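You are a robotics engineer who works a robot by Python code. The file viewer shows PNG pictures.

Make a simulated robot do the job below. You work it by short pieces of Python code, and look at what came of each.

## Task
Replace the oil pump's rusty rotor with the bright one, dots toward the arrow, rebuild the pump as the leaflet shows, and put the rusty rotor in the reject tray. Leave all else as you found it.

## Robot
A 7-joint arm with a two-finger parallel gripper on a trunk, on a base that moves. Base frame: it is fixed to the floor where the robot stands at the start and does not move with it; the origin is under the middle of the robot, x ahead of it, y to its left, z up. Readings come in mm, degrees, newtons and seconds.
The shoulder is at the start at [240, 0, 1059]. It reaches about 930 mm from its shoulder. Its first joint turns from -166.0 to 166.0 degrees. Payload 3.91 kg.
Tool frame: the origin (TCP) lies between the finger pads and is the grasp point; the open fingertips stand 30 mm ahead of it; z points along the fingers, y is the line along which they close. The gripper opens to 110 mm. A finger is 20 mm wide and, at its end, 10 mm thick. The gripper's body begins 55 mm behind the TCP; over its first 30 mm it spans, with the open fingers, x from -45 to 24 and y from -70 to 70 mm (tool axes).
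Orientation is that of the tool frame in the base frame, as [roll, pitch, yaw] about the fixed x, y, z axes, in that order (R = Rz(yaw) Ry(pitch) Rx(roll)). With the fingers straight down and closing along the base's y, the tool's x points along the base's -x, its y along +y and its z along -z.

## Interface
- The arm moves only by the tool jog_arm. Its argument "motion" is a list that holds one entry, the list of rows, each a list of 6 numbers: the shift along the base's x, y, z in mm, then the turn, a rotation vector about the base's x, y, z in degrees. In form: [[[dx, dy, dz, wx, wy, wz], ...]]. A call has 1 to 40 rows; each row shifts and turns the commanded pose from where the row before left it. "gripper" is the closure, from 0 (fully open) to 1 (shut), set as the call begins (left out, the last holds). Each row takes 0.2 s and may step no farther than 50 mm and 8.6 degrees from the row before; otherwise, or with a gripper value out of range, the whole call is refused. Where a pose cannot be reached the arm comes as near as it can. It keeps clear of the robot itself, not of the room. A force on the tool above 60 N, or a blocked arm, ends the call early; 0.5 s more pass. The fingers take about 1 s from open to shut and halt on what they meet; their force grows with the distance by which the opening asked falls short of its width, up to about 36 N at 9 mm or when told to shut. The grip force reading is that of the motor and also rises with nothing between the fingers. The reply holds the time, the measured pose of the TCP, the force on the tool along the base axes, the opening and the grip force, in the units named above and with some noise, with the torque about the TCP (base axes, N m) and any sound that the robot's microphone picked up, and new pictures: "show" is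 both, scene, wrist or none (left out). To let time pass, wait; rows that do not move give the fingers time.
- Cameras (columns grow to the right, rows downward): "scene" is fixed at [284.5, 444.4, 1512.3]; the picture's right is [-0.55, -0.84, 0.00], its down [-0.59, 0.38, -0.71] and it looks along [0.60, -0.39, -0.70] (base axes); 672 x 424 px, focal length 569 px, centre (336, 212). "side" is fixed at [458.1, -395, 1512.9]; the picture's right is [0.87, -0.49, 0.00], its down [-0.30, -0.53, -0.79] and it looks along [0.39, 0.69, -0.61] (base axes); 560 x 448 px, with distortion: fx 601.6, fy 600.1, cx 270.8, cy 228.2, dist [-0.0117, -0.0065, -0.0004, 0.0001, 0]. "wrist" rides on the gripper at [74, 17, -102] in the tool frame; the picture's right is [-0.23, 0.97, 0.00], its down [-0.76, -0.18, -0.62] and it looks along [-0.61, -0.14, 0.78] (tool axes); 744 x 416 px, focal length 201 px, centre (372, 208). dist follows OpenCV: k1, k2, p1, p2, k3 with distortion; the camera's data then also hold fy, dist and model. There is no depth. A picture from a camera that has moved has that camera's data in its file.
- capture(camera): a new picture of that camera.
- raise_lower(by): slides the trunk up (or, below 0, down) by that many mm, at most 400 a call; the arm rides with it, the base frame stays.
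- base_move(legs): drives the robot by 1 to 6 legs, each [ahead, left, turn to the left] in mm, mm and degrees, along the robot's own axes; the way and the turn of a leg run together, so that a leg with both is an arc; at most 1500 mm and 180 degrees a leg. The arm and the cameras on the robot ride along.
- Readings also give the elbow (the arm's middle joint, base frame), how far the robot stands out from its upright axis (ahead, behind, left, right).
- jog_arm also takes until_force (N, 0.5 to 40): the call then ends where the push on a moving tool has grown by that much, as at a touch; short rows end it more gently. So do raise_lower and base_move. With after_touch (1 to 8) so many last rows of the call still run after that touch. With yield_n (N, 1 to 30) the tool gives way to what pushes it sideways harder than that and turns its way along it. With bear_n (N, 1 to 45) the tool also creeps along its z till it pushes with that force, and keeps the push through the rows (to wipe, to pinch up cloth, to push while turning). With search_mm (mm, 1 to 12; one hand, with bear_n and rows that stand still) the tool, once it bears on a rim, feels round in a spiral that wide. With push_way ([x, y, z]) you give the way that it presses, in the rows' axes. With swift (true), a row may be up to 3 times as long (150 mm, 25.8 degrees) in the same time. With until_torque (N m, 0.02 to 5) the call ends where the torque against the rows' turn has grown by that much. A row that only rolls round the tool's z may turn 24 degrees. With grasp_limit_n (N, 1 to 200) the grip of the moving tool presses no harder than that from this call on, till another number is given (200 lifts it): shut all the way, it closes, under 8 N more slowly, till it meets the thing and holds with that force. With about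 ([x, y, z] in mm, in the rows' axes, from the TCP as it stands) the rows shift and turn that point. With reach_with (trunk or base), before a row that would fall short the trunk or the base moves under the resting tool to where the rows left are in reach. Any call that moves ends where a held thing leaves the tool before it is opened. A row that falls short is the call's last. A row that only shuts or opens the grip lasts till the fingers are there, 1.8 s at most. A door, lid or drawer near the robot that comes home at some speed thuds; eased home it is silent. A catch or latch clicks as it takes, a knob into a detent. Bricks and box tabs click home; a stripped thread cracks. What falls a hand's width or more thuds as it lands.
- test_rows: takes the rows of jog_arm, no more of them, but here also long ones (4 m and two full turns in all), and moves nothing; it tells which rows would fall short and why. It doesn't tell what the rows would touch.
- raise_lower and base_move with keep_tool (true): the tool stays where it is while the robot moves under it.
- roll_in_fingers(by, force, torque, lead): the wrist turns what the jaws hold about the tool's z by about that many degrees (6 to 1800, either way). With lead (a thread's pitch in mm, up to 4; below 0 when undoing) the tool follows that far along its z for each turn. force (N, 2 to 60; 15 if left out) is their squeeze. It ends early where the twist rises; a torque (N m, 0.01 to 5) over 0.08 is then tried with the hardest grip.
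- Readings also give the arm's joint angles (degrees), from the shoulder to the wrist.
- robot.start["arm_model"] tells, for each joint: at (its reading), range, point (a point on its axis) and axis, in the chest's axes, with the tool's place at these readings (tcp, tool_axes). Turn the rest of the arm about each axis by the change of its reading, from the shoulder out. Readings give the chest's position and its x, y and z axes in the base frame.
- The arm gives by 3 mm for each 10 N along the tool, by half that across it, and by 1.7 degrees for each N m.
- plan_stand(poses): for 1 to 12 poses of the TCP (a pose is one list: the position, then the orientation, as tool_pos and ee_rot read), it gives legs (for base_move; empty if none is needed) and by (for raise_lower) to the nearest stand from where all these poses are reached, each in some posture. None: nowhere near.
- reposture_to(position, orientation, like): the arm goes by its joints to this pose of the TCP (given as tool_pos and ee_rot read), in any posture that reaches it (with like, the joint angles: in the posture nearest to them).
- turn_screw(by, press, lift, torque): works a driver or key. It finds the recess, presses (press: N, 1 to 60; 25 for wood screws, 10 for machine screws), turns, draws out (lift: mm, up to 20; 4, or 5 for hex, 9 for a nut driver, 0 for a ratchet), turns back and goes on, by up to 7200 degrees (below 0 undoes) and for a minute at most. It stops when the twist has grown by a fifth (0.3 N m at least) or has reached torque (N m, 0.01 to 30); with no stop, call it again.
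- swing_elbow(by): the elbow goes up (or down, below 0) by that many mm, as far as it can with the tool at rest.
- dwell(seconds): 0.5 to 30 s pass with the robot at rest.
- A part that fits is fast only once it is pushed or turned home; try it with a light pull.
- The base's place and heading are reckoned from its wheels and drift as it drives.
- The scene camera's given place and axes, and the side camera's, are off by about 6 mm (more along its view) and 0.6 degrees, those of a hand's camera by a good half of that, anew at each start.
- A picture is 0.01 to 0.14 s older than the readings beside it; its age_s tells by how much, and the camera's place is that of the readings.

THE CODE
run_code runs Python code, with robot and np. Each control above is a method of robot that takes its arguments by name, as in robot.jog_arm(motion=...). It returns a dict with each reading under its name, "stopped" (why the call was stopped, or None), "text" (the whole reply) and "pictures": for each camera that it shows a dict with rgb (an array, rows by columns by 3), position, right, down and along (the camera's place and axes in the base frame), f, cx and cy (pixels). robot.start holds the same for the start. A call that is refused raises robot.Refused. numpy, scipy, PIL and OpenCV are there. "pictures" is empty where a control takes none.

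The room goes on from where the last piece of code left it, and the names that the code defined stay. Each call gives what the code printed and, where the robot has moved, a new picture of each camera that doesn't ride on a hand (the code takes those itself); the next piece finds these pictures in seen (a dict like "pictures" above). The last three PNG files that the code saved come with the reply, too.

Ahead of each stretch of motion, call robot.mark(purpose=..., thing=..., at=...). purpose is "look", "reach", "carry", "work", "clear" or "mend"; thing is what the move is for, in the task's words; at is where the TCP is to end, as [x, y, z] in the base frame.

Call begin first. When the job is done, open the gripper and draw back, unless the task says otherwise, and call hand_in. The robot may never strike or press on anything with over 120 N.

Request:
begin()

```text
The code runs in /workdir/runs/start0.
time_s: 0.0
tool_pos: [600.6, -209.0, 1017.9]
ee_rot: [180.0, -0.1, 180.0]
contact_force: [-0.9, 0.6, -0.6]
torque: [0.01, 0.01, -0.01]
gripper_width: 110.0
grip_force: 0.0
joint angles: [87.1, 95.3, -67.8, 114.7, -75.3, 107.6, -149.0]
elbow: [293.0, -355.2, 1109.1]
trunk travel left (down, up): [-574.0, 108.0]
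robot x, y, heading: [-3.0, -1.7, -0.1]
stands out: [650.0, 340.0, 340.0, 422.0]
chest position: [140.6, -0.2, 1059.5]
chest axes: [[1.0, 0.0, 0.0], [0.0, 1.0, 0.0], [0.0, 0.0, 1.0]]
at 0 s; pictures: scene, side
```

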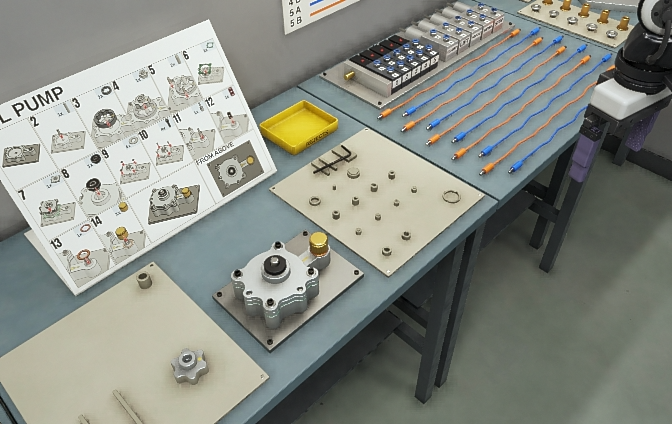

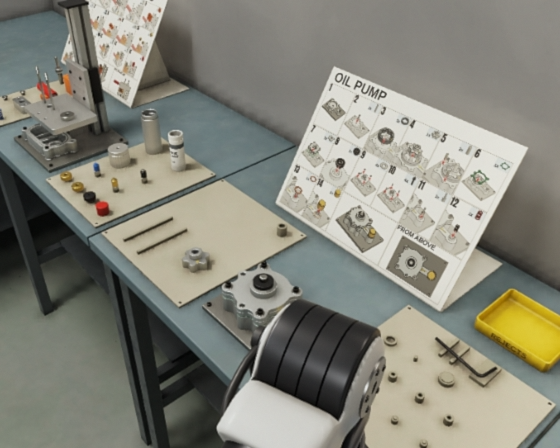

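```python
from PIL import Image
import cv2, json
print(robot.start.keys())
for k,v in robot.start.items():
    if k not in('pictures',): print(k, v)
for k,v in robot.start['pictures'].items():
    print(k,{a:b for a,b in v.items() if a!='rgb'})
def save(img,name,box=None,s=1):
    im=Image.fromarray(np.asarray(img))
    if box: im=im.crop(box)
    if s!=1: im=im.resize((int(im.width*s),int(im.height*s)),Image.LANCZOS)
    im.save(name)
P=robot.start['pictures']
save(P['scene']['rgb'],'a.png',(0,10,290,300),5)
save(P['side']['rgb'],'b.png',(270,60,540,320),5)
w=robot.capture(camera='wrist')
print(w.keys())
save(w['pictures']['wrist']['rgb'],'c.png',None,2)
```

```text
dict_keys(['stopped', 'text', 'time_s', 'tool_pos', 'ee_rot', 'contact_force', 'torque', 'gripper_width', 'grip_force', 'joint angles', 'elbow', 'trunk travel left (down, up)', 'robot x, y, heading', 'stands out', 'chest position', 'chest axes', 'pictures', 'arm_model'])
stopped None
text time_s: 0.0
tool_pos: [600.6, -209.0, 1017.9]
ee_rot: [180.0, -0.1, 180.0]
contact_force: [-0.9, 0.6, -0.6]
torque: [0.01, 0.01, -0.01]
gripper_width: 110.0
grip_force: 0.0
joint angles: [87.1, 95.3, -67.8, 114.7, -75.3, 107.6, -149.0]
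elbow: [293.0, -355.2, 1109.1]
trunk travel left (down, up): [-574.0, 108.0]
robot x, y, heading: [-3.0, -1.7, -0.1]
stands out: [650.0, 340.0, 340.0, 422.0]
chest position: [140.6, -0.2, 1059.5]
chest axes: [[1.0, 0.0, 0.0], [0.0, 1.0, 0.0], [0.0, 0.0, 1.0]]
time_s 0.0
tool_pos [600.6, -209.0, 1017.9]
ee_rot [180.0, -0.1, 180.0]
contact_force [-0.9, 0.6, -0.6]
torque [0.01, 0.01, -0.01]
gripper_width 110.0
grip_force 0.0
joint angles [87.1, 95.3, -67.8, 114.7, -75.3, 107.6, -149.0]
elbow [293.0, -355.2, 1109.1]
trunk travel left (down, up) [-574.0, 108.0]
robot x, y, heading [-3.0, -1.7, -0.1]
stands out [650.0, 340.0, 340.0, 422.0]
chest position [140.6, -0.2, 1059.5]
chest axes [[1.0, 0.0, 0.0], [0.0, 1.0, 0.0], [0.0, 0.0, 1.0]]
arm_model {'at': [87.07, 95.32, -67.85, 114.72, -75.34, 107.59, -149.02], 'range': [[-164.0, 164.0], [-66.0, 124.0], [-147.0, 147.0], [2.0, 147.0], [-164.0, 164.0], [-115.0, 115.0], [-172.0, 172.0]], 'point': [[100.0, 0.0, 100.0], [100.0, 0.0, 0.0], [105.5, -107.4, 10.0], [150.9, -355.1, 46.6], [260.3, -329.2, 90.0], [460.4, -209.1, 164.0], [460.4, -209.1, 94.0]], 'axis': [[0.0, 0.0, -1.0], [-0.9987, -0.0512, 0.0], [0.051, -0.9944, 0.0928], [-0.381, 0.0665, 0.9222], [0.8173, 0.4906, 0.3023], [-0.5147, 0.8574, 0.0], [0.0, 0.0001, -1.0]], 'slides': [False, False, False, False, False, False, False], 'tcp': [460.4, -209.1, -41.0], 'tool_axes': [[-1.0, 0.0, 0.0], [0.0, 1.0, 0.0001], [0.0, 0.0001, -1.0]]}
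scene {'position': array([ 284.5,  444.4, 1512.3]), 'right': array([-0.5452, -0.8383,  0.    ]), 'down': array([-0.5894,  0.3833, -0.7112]), 'along': array([ 0.5962, -0.3877, -0.703 ]), 'f': 568.9, 'cx': 336.0, 'cy': 212.0, 'age_s': 0.102}
wrist {'position': array([ 525.7, -191.2, 1119.4]), 'right': array([ 0.2275,  0.9737, -0.002 ]), 'down': array([ 0.7628, -0.1769,  0.6219]), 'along': array([ 0.6052, -0.1431, -0.783 ]), 'f': 201.0, 'cx': 372.0, 'cy': 208.0, 'age_s': 0.028}
side {'position': array([ 458.1, -395. , 1512.9]), 'right': array([ 0.8714, -0.4907,  0.    ]), 'down': array([-0.2999, -0.5325, -0.7915]), 'along': array([ 0.3884,  0.6897, -0.6111]), 'f': 601.6, 'cx': 270.8, 'cy': 228.2, 'fy': 600.1, 'dist': array([-0.0117, -0.0065, -0.0004,  0.0001,  0.    ]), 'model': 'radial', 'age_s': 0.063}
dict_keys(['stopped', 'text', 'taken', 'pictures'])
at 0 s; pictures: a.png, b.png, c.png
```

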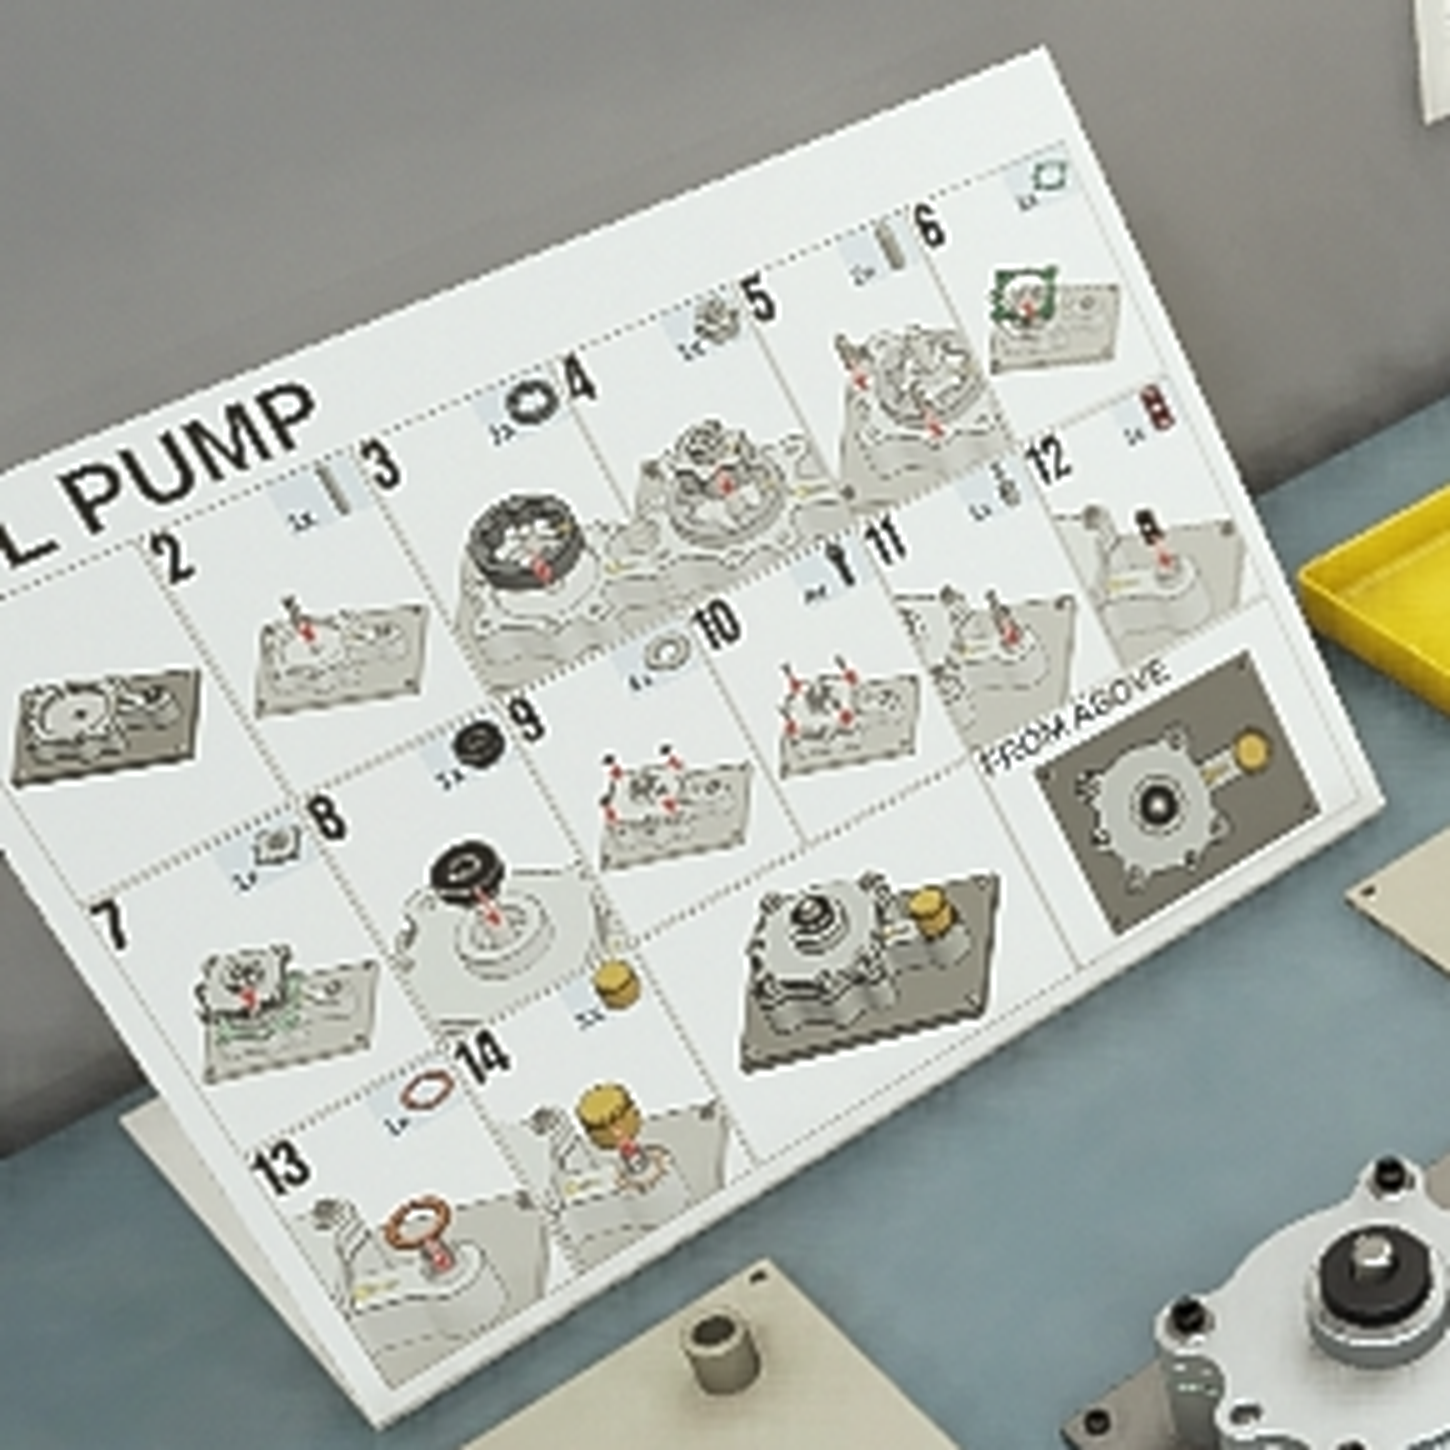

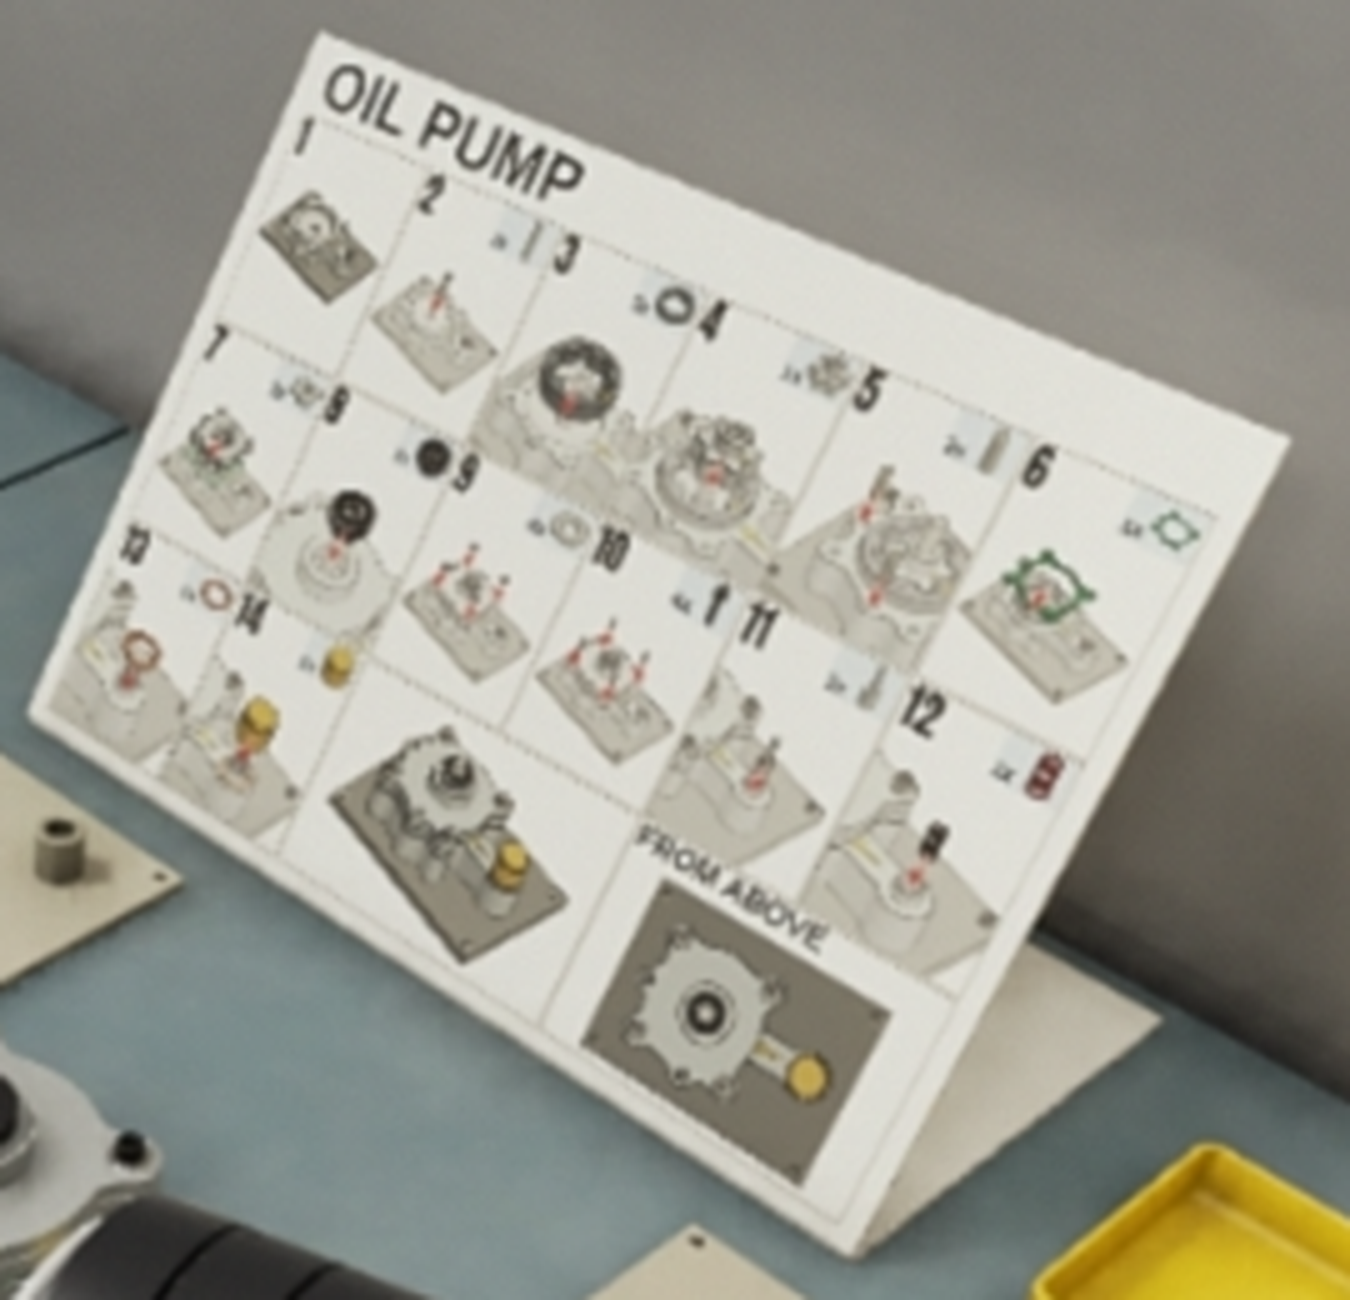

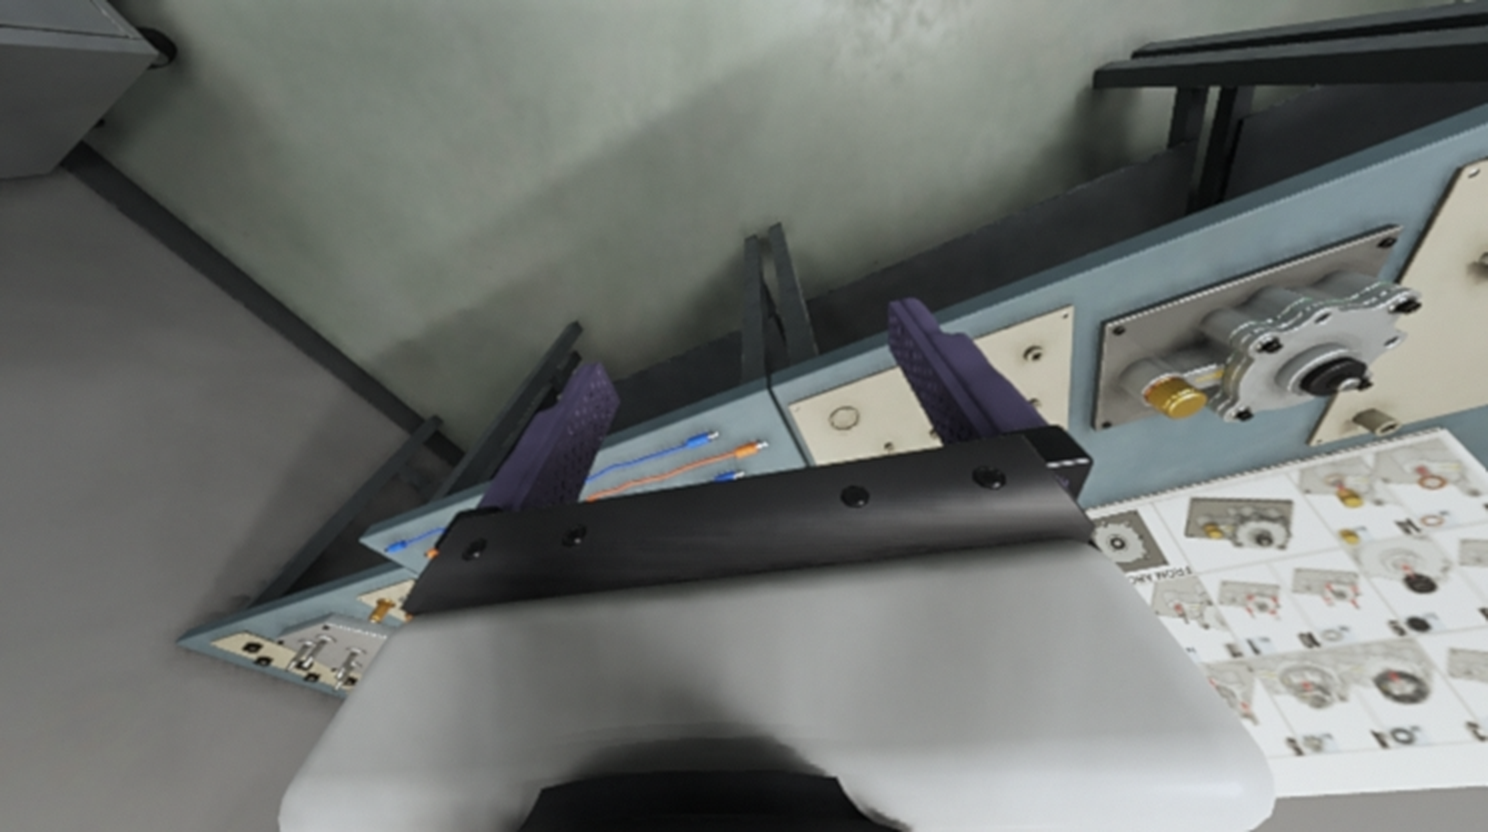

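```python
def cap(c,n=1):
    ims=[]
    for i in range(n):
        p=robot.capture(camera=c)['pictures'][c]
        ims.append(p['rgb'].astype(float))
    p=dict(p); p['rgb']=np.clip(np.mean(ims,0),0,255).astype(np.uint8); p['ims']=ims
    return p
S0=cap('scene',8); D0=cap('side',8); W0=cap('wrist',4)
print(np.std(S0['ims'],0).mean())
save(S0['rgb'],'a.png',(200,210,380,360),8)
save(S0['rgb'],'b.png',(250,90,510,290),6)
save(S0['rgb'],'c.png',(0,250,280,424),5)
```

```text
0.696015816292148
at 0 s; pictures: a.png, b.png, c.png
```

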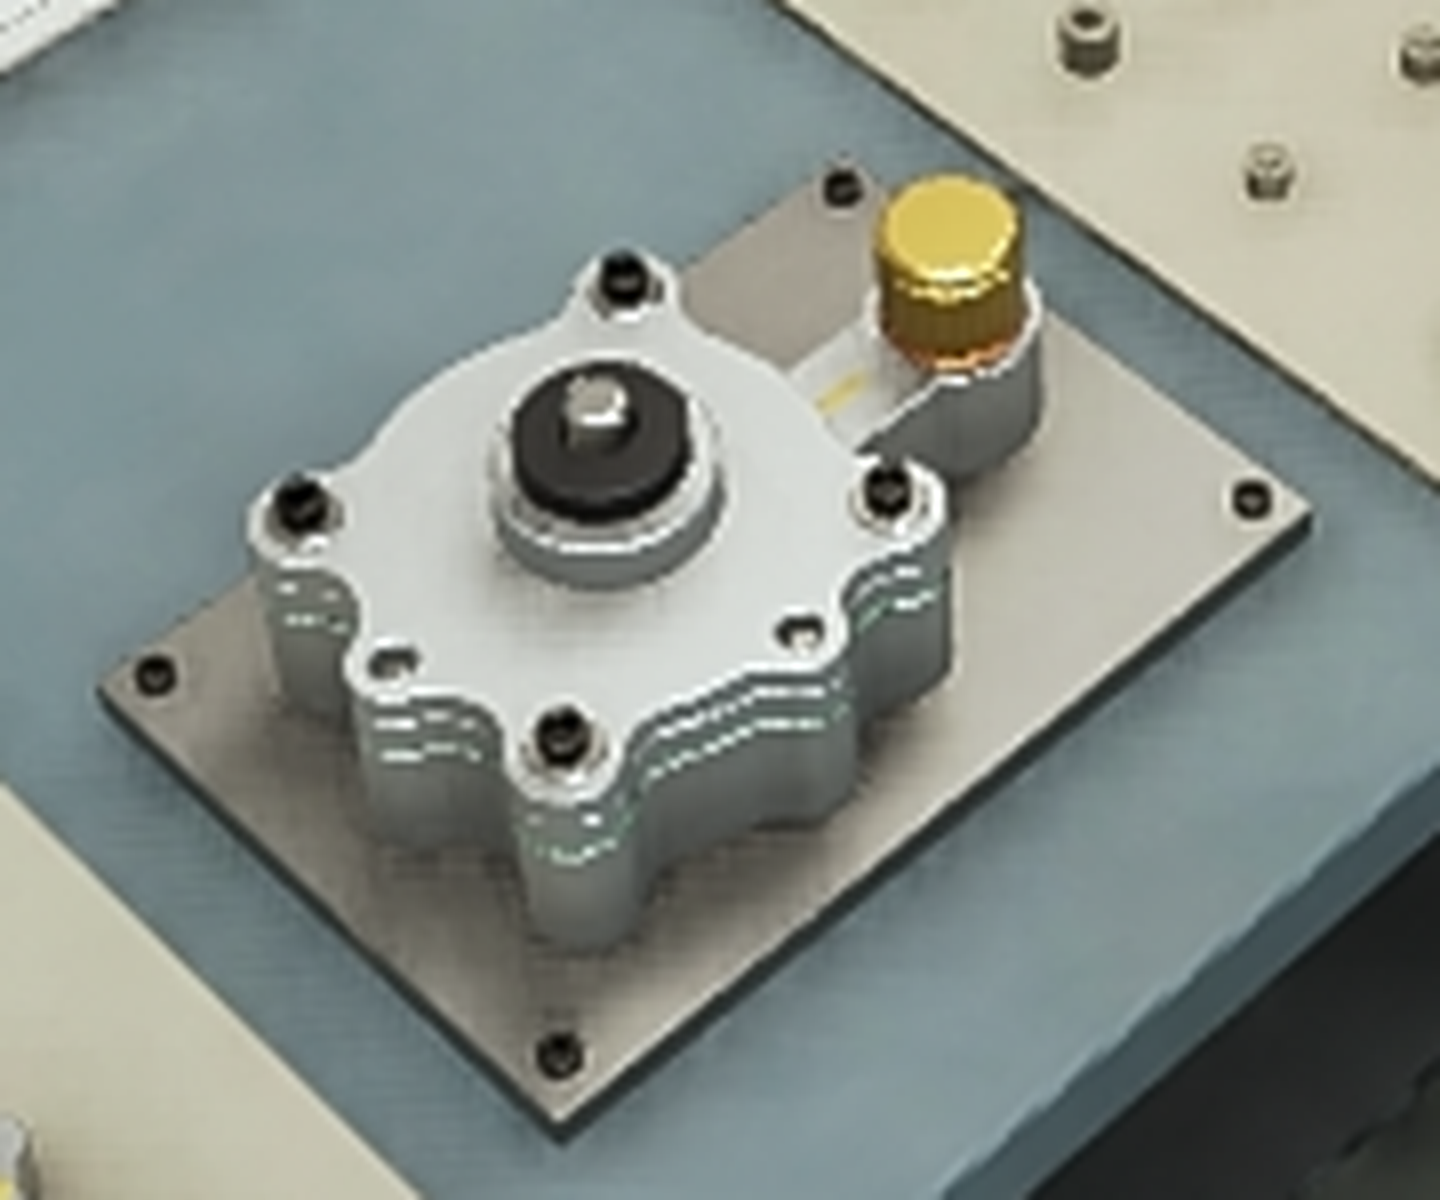

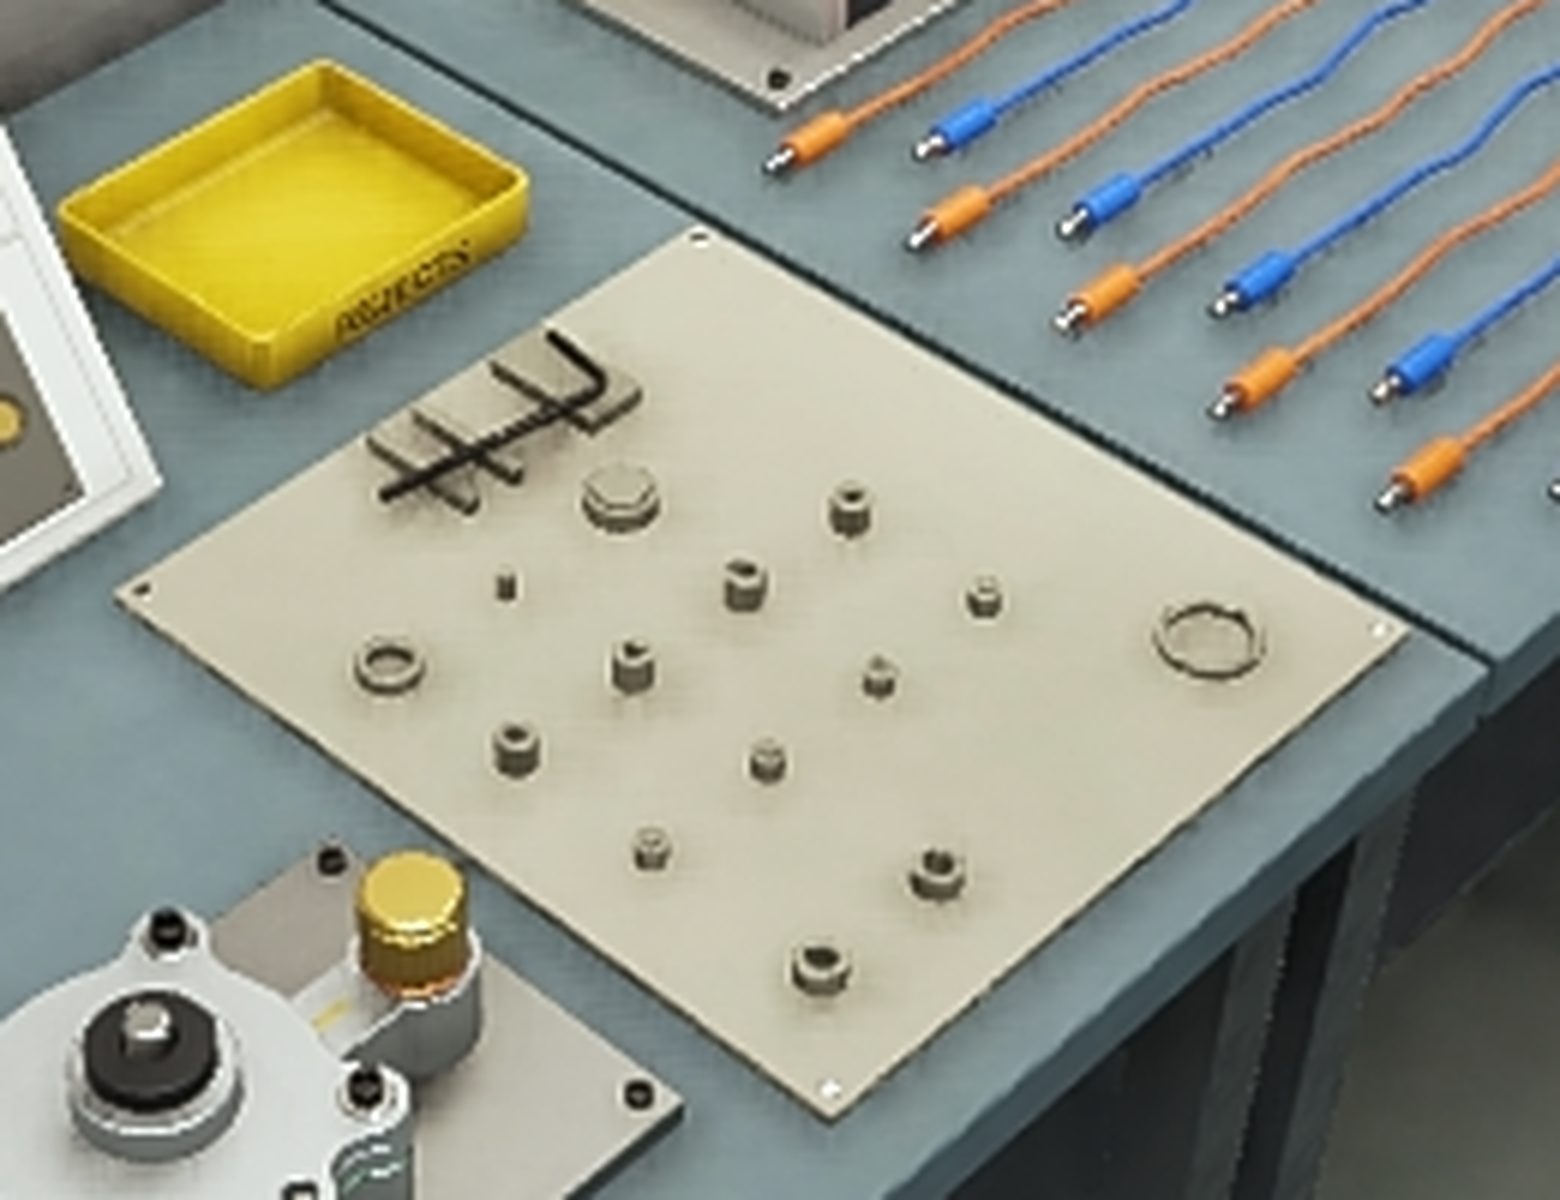

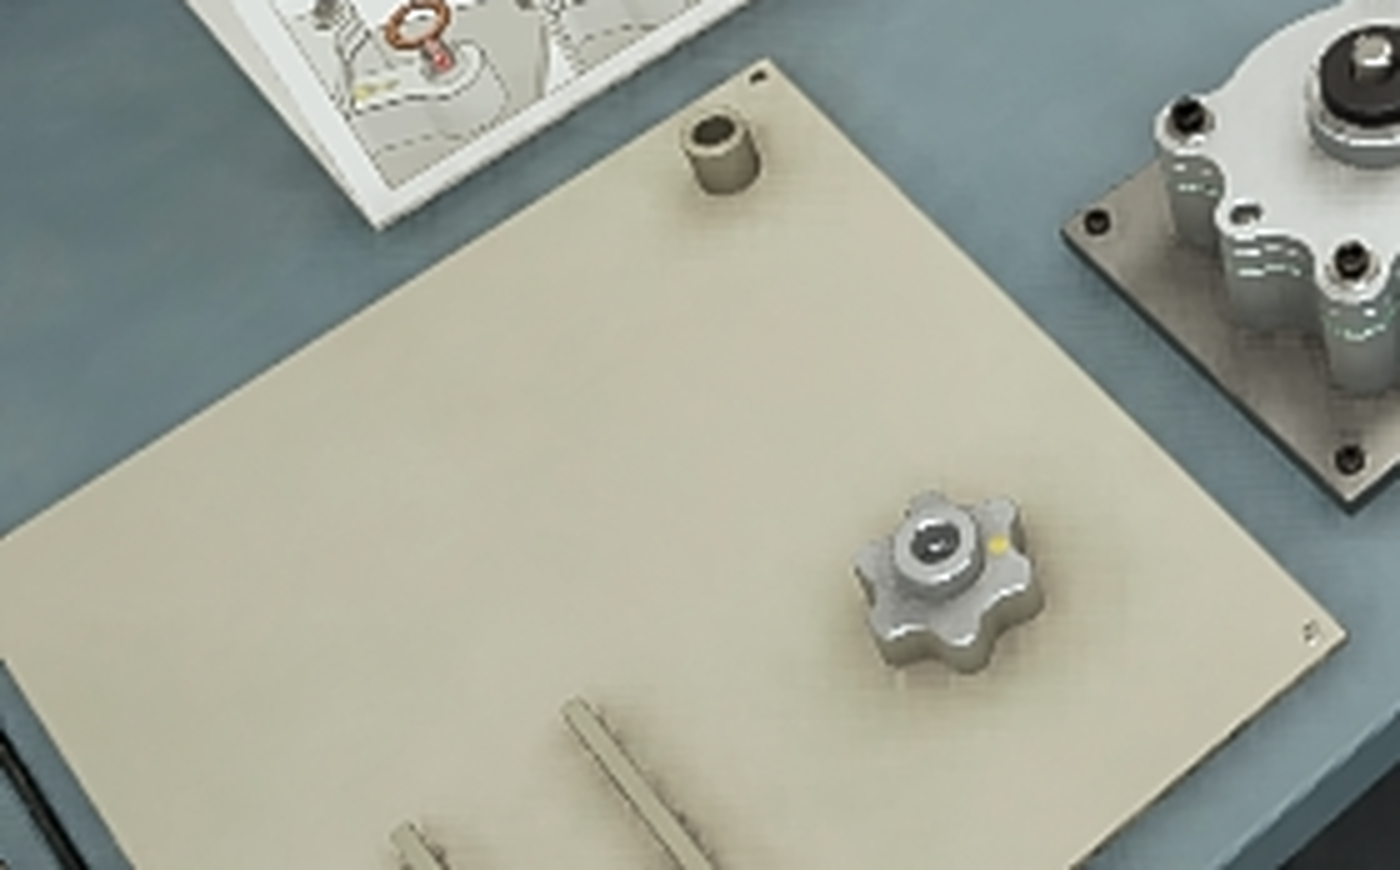

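```python
save(D0['rgb'],'a.png',(90,170,330,350),6)
save(D0['rgb'],'b.png',(360,280,560,448),7)
save(W0['rgb'],'c.png',(530,80,744,400),4)
```

```text
at 0 s; pictures: a.png, b.png, c.png
```

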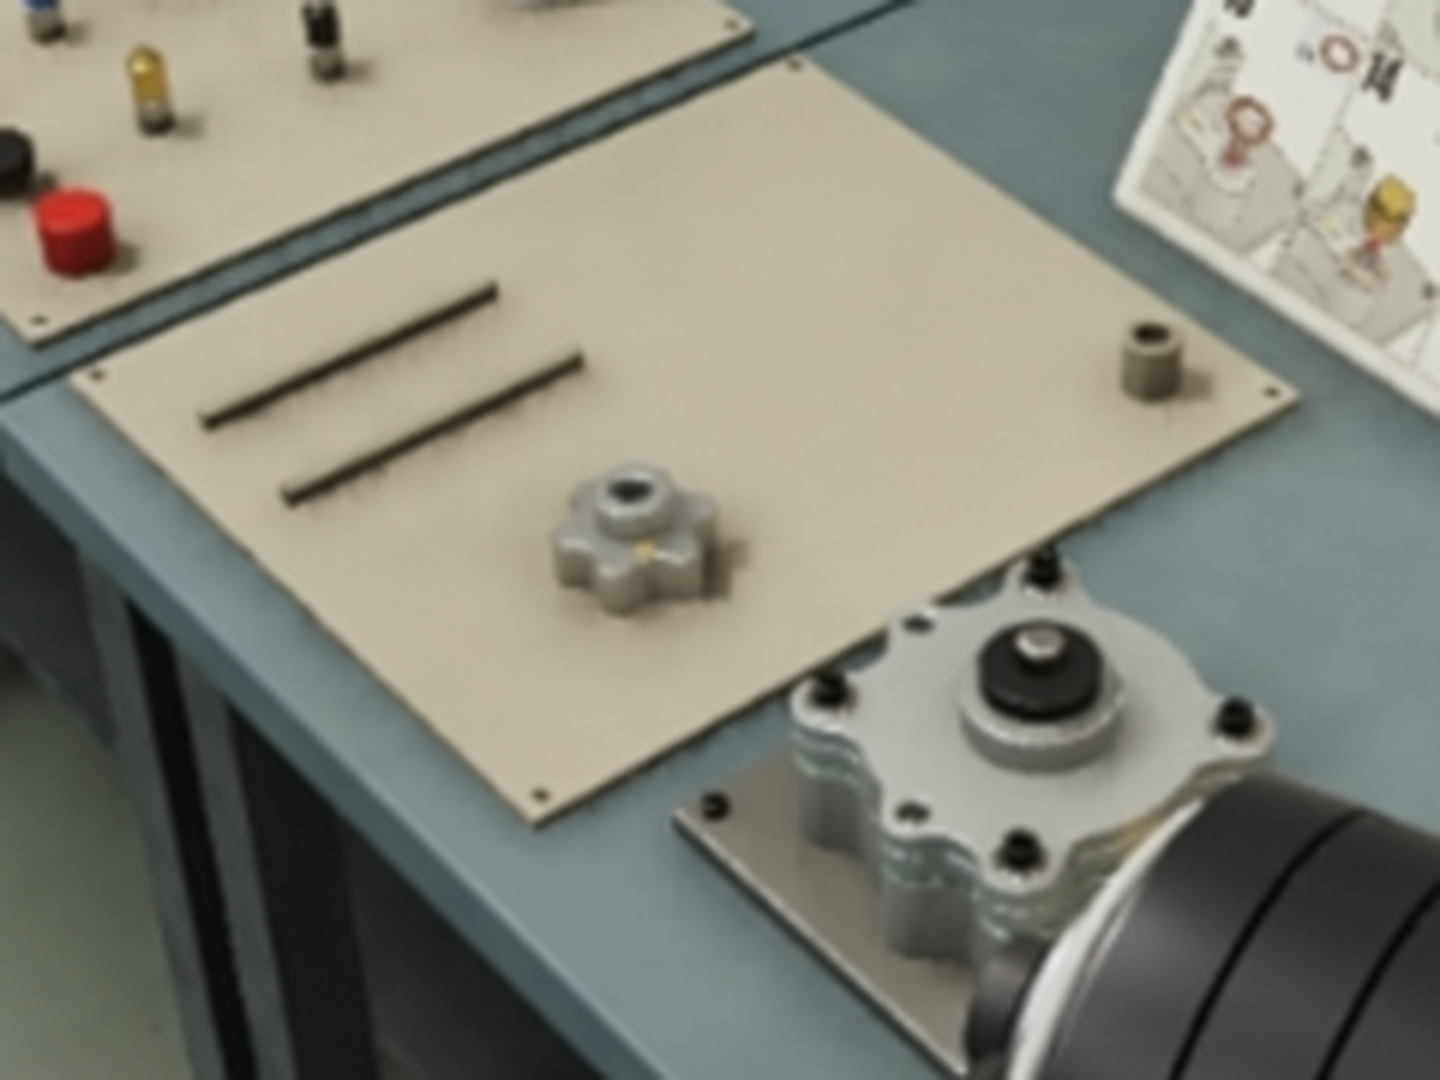

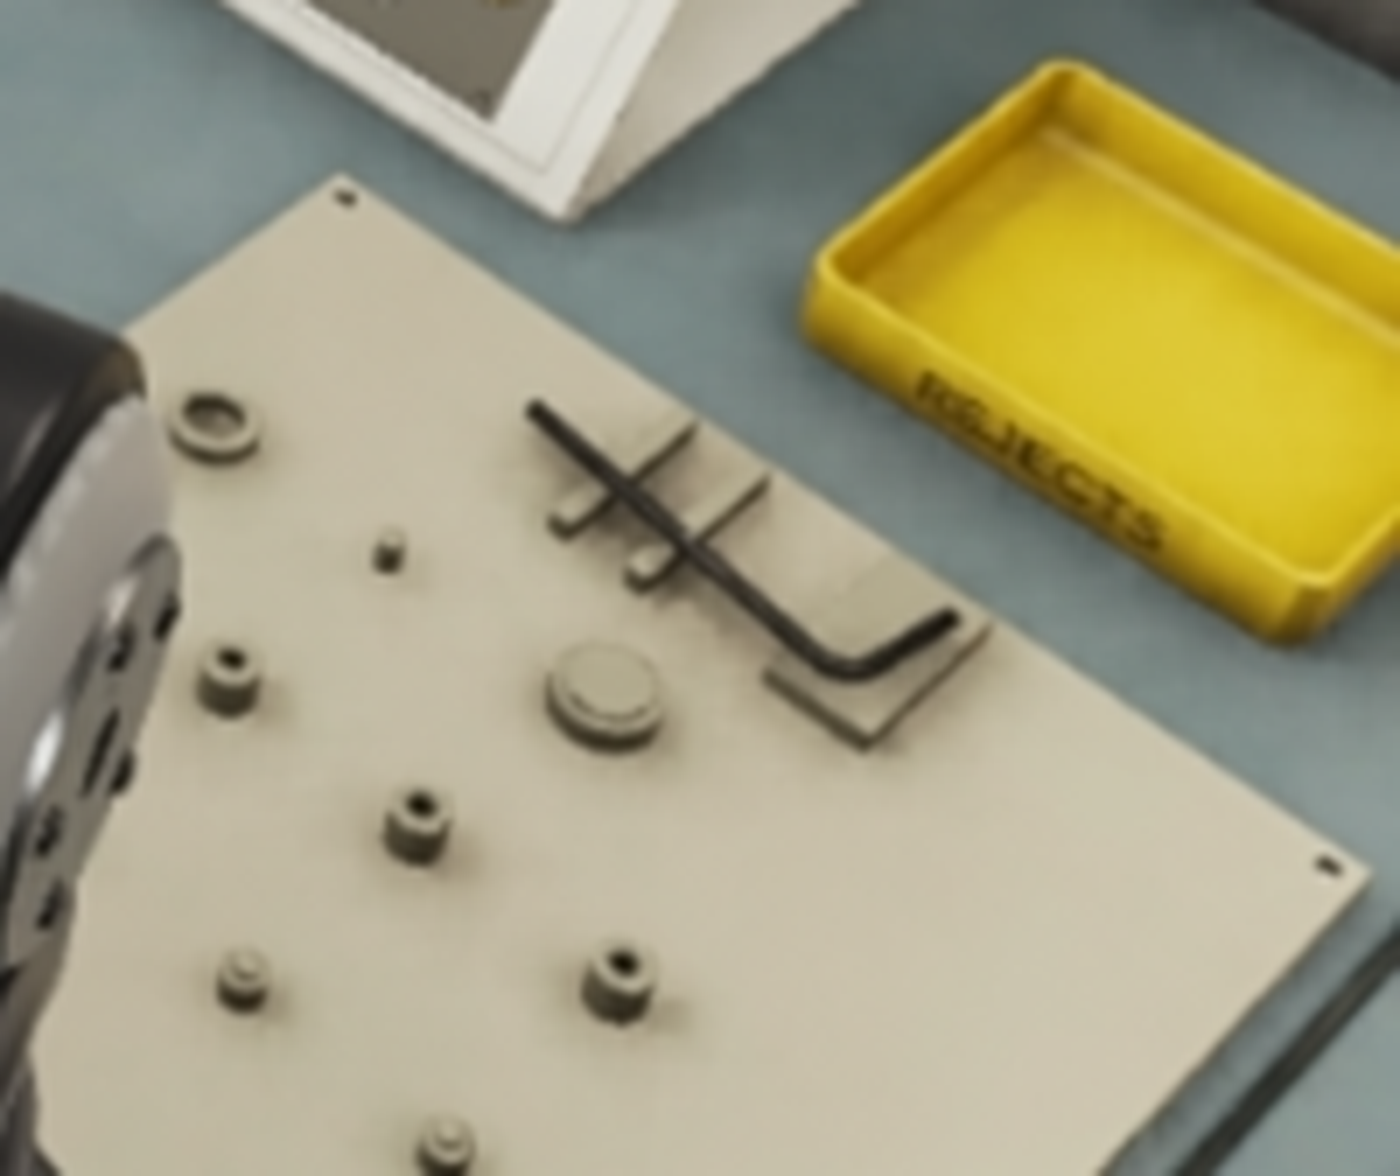

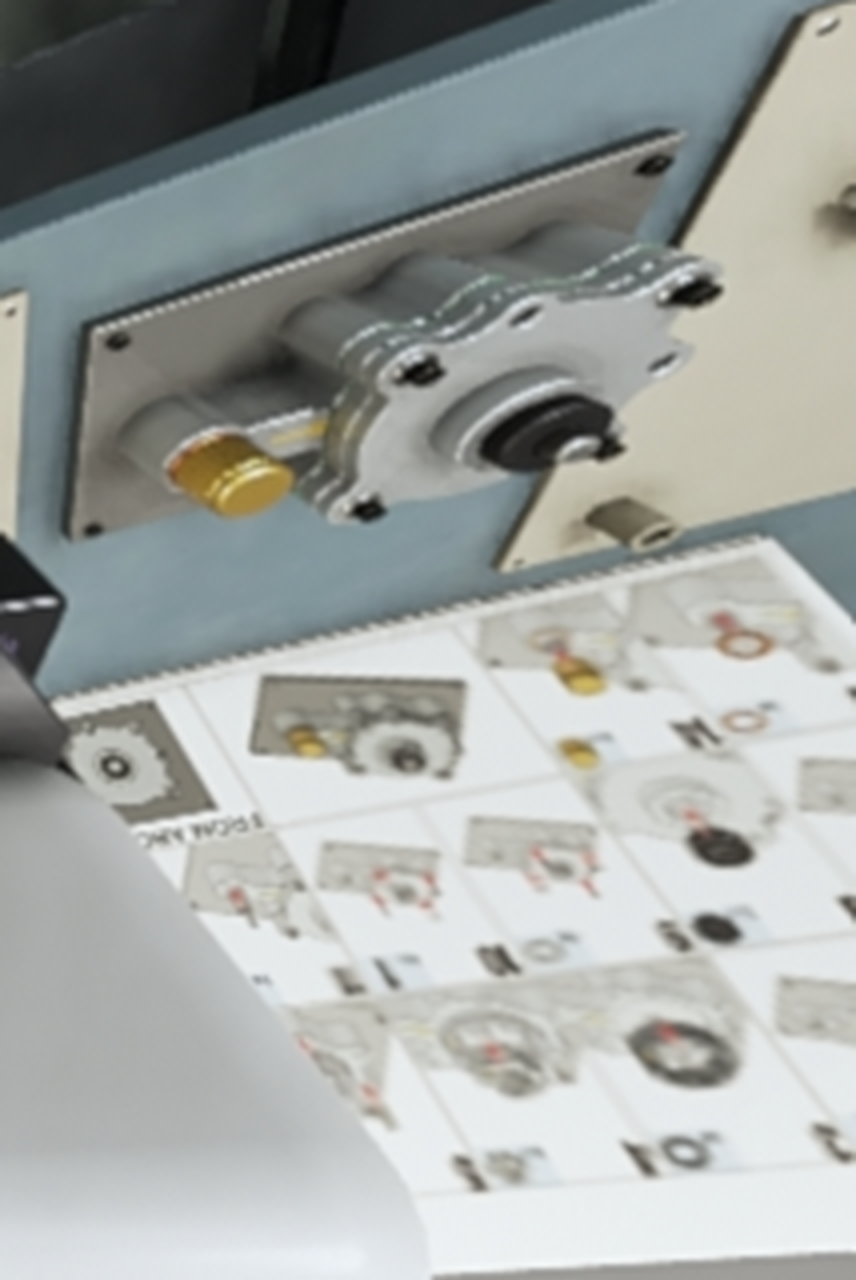

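```python
from scipy.spatial.transform import Rotation as Rot
from scipy.optimize import least_squares
np.set_printoptions(precision=2,suppress=True,linewidth=150)
def camR(c):
    R=np.array([c['right'],c['down'],c['along']],float)
    u,s,vt=np.linalg.svd(R); return u@vt
def ray(c,uv):
    u,v=uv
    if 'dist' in c and c['dist'] is not None:
        K=np.array([[c['f'],0,c['cx']],[0,c.get('fy',c['f']),c['cy']],[0,0,1]])
        x,y=cv2.undistortPoints(np.array([[[u,v]]],float),K,np.array(c['dist'],float))[0,0]
    else: x,y=(u-c['cx'])/c['f'],(v-c['cy'])/c['f']
    d=camR(c).T@np.array([x,y,1.]); return np.array(c['position'],float),d/np.linalg.norm(d)
def proj(c,X):
    X=np.atleast_2d(np.array(X,float)); q=(X-np.array(c['position']))@camR(c).T
    x=q[:,0]/q[:,2]; y=q[:,1]/q[:,2]
    if 'dist' in c and c['dist'] is not None:
        k1,k2,p1,p2,k3=c['dist']; r=x*x+y*y; g=1+k1*r+k2*r*r+k3*r**3
        x,y=x*g+2*p1*x*y+p2*(r+2*x*x), y*g+p1*(r+2*y*y)+2*p2*x*y
    return np.c_[c['f']*x+c['cx'],c.get('fy',c['f'])*y+c['cy']]
def onz(c,uv,z):
    o,d=ray(c,uv); return o+d*(z-o[2])/d[2]
def tri(obs):
    A=np.zeros((3,3));b=np.zeros(3);rs=[]
    for c,uv in obs:
        o,d=ray(c,uv); M=np.eye(3)-np.outer(d,d); A+=M;b+=M@o;rs.append((o,M))
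    X=np.linalg.solve(A,b); return X,[float(np.round(np.linalg.norm(M@(X-o)),1)) for o,M in rs]
def z(x0,y0,s): return lambda u,v:(x0+u/s,y0+v/s)
sa=z(200,210,8); sb=z(250,90,6); sc=z(0,250,5); da=z(90,170,6); db=z(360,280,7); wc=z(530,80,4)
F={'shaft':[(S0,sa(595,398)),(D0,da(1040,643)),(W0,wc(580,447))],
'scrA(near,left)':[(S0,sa(563,730)),(D0,da(828,683)),(W0,wc(705,290))],
'scrB(far,left)':[(S0,sa(301,500)),(D0,da(1043,562)),(W0,wc(610,447))],
'scrC(far,right)':[(S0,sa(624,272)),(D0,da(1237,713)),(W0,wc(372,511))],
'scrD(near,right)':[(S0,sa(888,483)),(D0,da(1020,845)),(W0,wc(428,372))],
'cap':[(S0,sa(950,225)),(W0,wc(255,490))],
'plateNL':[(S0,sa(560,1050)),(D0,da(714,803)),(W0,wc(655,165))],
'plateNR':[(S0,sa(1251,497)),(W0,wc(118,343))],
'plateFR':[(S0,sa(842,186)),(W0,wc(93,529))],
'rotor':[(S0,sc(936,541)),(D0,da(632,490))],
'dot':[(S0,sc(998,545)),(D0,da(645,549))],
'shafthold':[(S0,sc(714,131)),(D0,da(1151,333)),(W0,wc(655,535))],
'mat1 NR':[(S0,sc(1310,632)),(D0,da(541,795)),(W0,wc(826,25))],
'mat1 FR':[(S0,sc(758,76)),(D0,da(1272,392)),(W0,wc(519,562))],
'rail1':[(S0,sc(573,705)),(D0,da(580,354))],
'rail2':[(S0,sc(402,828)),(D0,da(494,286))],
'mat2 FL':[(S0,sb(141,590)),(D0,db(345,197))],
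'mat2 FR':[(S0,sb(699,236)),(D0,db(1328,864))],
'keylong':[(S0,sb(383,496)),(D0,db(533,407))],
'keyshort':[(S0,sb(552,336)),(D0,db(954,616))],
'keybend':[(S0,sb(601,385)),(D0,db(848,672))],
'b1':[(S0,sb(516,735)),(D0,db(231,659))],
'b2':[(S0,sb(633,651)),(D0,db(420,803))],
'b3':[(S0,sb(744,571)),(D0,db(622,961))],
'p2':[(S0,sb(768,750)),(D0,db(245,966))],
'p3':[(S0,sb(879,665)),(D0,db(448,1135))],
'ring':[(S0,sb(390,660)),(D0,db(213,415))],
'disc':[(S0,sb(621,485)),(D0,db(606,680))],
'trayNL':[(S0,sb(265,340)),(D0,db(820,270))],
'trayFL':[(S0,sb(62,210)),(D0,db(1062,62))],
'trayNR':[(S0,sb(527,180)),(D0,db(1305,582))],
}
for k,v in F.items():
    print(k,*tri(v), tri(v[:2])[0])
```

```text
shaft [795.76 221.61 867.14] [1.3, 5.2, 4.9] [792.29 222.54 873.13]
scrA(near,left) [749.31 256.28 844.3 ] [1.2, 6.0, 5.4] [745.63 257.03 851.16]
scrB(far,left) [823.81 272.11 843.58] [1.2, 5.9, 5.3] [819.84 272.68 850.3 ]
scrC(far,right) [839.8  193.06 844.2 ] [1.1, 5.6, 5.3] [836.06 194.35 850.46]
scrD(near,right) [765.32 177.5  844.75] [1.1, 5.8, 5.5] [761.97 178.98 851.26]
cap [815.07 131.64 843.49] [1.5, 1.5] [815.07 131.64 843.49]
plateNL [722.08 276.58 794.66] [1.6, 6.3, 5.7] [717.86 277.34 801.78]
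plateNR [760.39  95.4  792.36] [0.0, 0.0] [760.39  95.4  792.36]
plateFR [879.44 120.66 791.03] [1.4, 1.4] [879.44 120.66 791.03]
rotor [744.23 390.06 821.73] [1.5, 1.5] [744.23 390.06 821.73]
dot [740.92 375.24 810.93] [1.7, 1.7] [740.92 375.24 810.93]
shafthold [929.71 391.22 806.64] [1.1, 5.7, 5.2] [924.31 391.13 812.82]
mat1 NR [683.32 311.4  786.62] [2.2, 5.9, 5.3] [679.45 311.71 793.47]
mat1 FR [962.47 369.16 786.01] [0.6, 5.2, 4.9] [957.4  369.37 791.57]
rail1 [767.8  490.42 796.26] [1.7, 1.7] [767.8  490.42 796.26]
rail2 [757.73 539.09 796.05] [1.5, 1.5] [757.73 539.09 796.05]
mat2 FL [1009.38  112.3   794.3 ] [0.5, 0.5] [1009.38  112.3   794.3 ]
mat2 FR [1058.37 -135.98  798.74] [1.8, 1.8] [1058.37 -135.98  798.74]
keylong [994.57  32.39 805.99] [0.6, 0.6] [994.57  32.39 805.99]
keyshort [1032.12  -56.71  806.8 ] [1.0, 1.0] [1032.12  -56.71  806.8 ]
keybend [1002.23  -56.23  806.33] [1.0, 1.0] [1002.23  -56.23  806.33]
b1 [916.57  33.15 765.2 ] [0.3, 0.3] [916.57  33.15 765.2 ]
b2 [926.79 -18.   766.61] [0.4, 0.4] [926.79 -18.   766.61]
b3 [937.17 -69.27 767.31] [0.9, 0.9] [937.17 -69.27 767.31]
p2 [870.31 -30.07 763.02] [0.2, 0.2] [870.31 -30.07 763.02]
p3 [880.69 -81.49 764.01] [0.7, 0.7] [880.69 -81.49 764.01]
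ring [933.18  67.84 802.13] [0.2, 0.2] [933.18  67.84 802.13]
disc [956.53 -33.06 806.82] [1.1, 1.1] [956.53 -33.06 806.82]
trayNL [1075.38   28.03  812.72] [1.1, 1.1] [1075.38   28.03  812.72]
trayFL [1176.69   50.29  812.3 ] [1.0, 1.0] [1176.69   50.29  812.3 ]
trayNR [1097.8   -90.48  815.88] [2.4, 2.4] [1097.8   -90.48  815.88]
at 0 s; pictures: none, as the robot has not moved
```

```python
import time
for i in range(5):
    r=robot.capture(camera='wrist'); p=r['pictures']['wrist']; print(p['position'],p['right'].round(4).tolist(),p['along'].tolist(),p['age_s'])
print(r['text'], r['taken'])
# rectify leaflet
src=np.float32([[270+322/5,60+32/5],[270+1291/5,60+437/5],[270+855/5,60+1252/5],[270+28/5,60+712/5]])
Wd,Hd=1680,1190
dst=np.float32([[0,0],[Wd,0],[Wd,Hd],[0,Hd]])
Hm=cv2.getPerspectiveTransform(src,dst)
a=cv2.warpPerspective(D0['rgb'],Hm,(Wd,Hd),flags=cv2.INTER_LANCZOS4)
save(a,'a.png')
print(tri([(D0,(270+1291/5,60+437/5)),(S0,(1045/5,10+45/5))]),tri([(D0,(270+855/5,60+1252/5)),(S0,(1385/5,10+800/5))]),tri([(D0,(270+28/5,60+712/5)),(S0,(378/5,10+1425/5))]))
src=np.float32([[1045/5,10+45/5],[1385/5,10+800/5],[378/5,10+1425/5],proj(S0,tri([(D0,(270+1291/5,60+437/5)),(S0,(1045/5,10+45/5))])[0]+tri([(D0,(270+28/5,60+712/5)),(S0,(378/5,10+1425/5))])[0]-tri([(D0,(270+855/5,60+1252/5)),(S0,(1385/5,10+800/5))])[0])[0]])
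Hm=cv2.getPerspectiveTransform(src,np.float32([[Wd,0],[Wd,Hd],[0,Hd],[0,0]]))
save(cv2.warpPerspective(S0['rgb'],Hm,(Wd,Hd),flags=cv2.INTER_LANCZOS4),'b.png')
print(robot.plan_stand(poses=[[795,221,870,180,0,180],[1135,-20,840,180,0,180],[720,505,830,180,0,180],[1000,-20,820,180,0,90]]))
```

```text
[ 525.7 -191.2 1119.4] [0.2275, 0.9737, -0.002] [0.6052, -0.1431, -0.783] 0.028
[ 525.7 -191.2 1119.4] [0.2275, 0.9737, -0.002] [0.6052, -0.1431, -0.783] 0.028
[ 525.7 -191.2 1119.4] [0.2275, 0.9737, -0.002] [0.6052, -0.1431, -0.783] 0.028
[ 525.7 -191.2 1119.4] [0.2275, 0.9737, -0.002] [0.6052, -0.1431, -0.783] 0.028
[ 525.7 -191.2 1119.4] [0.2275, 0.9737, -0.002] [0.6052, -0.1431, -0.783] 0.028
taken 
(array([1200.08,  114.  , 1049.2 ]), [2.2, 2.2]) (array([1051.29,   81.71,  795.1 ]), [0.6, 0.6]) (array([967.46, 491.25, 789.72]), [1.8, 1.8])
{'stopped': None, 'text': 'legs: [[300.0, 0.0, 0.0]]\nby: 0.0', 'legs': [[300.0, 0.0, 0.0]], 'by': 0.0, 'pictures': {}}
at 0 s; pictures: scene, side, a.png, b.png
```

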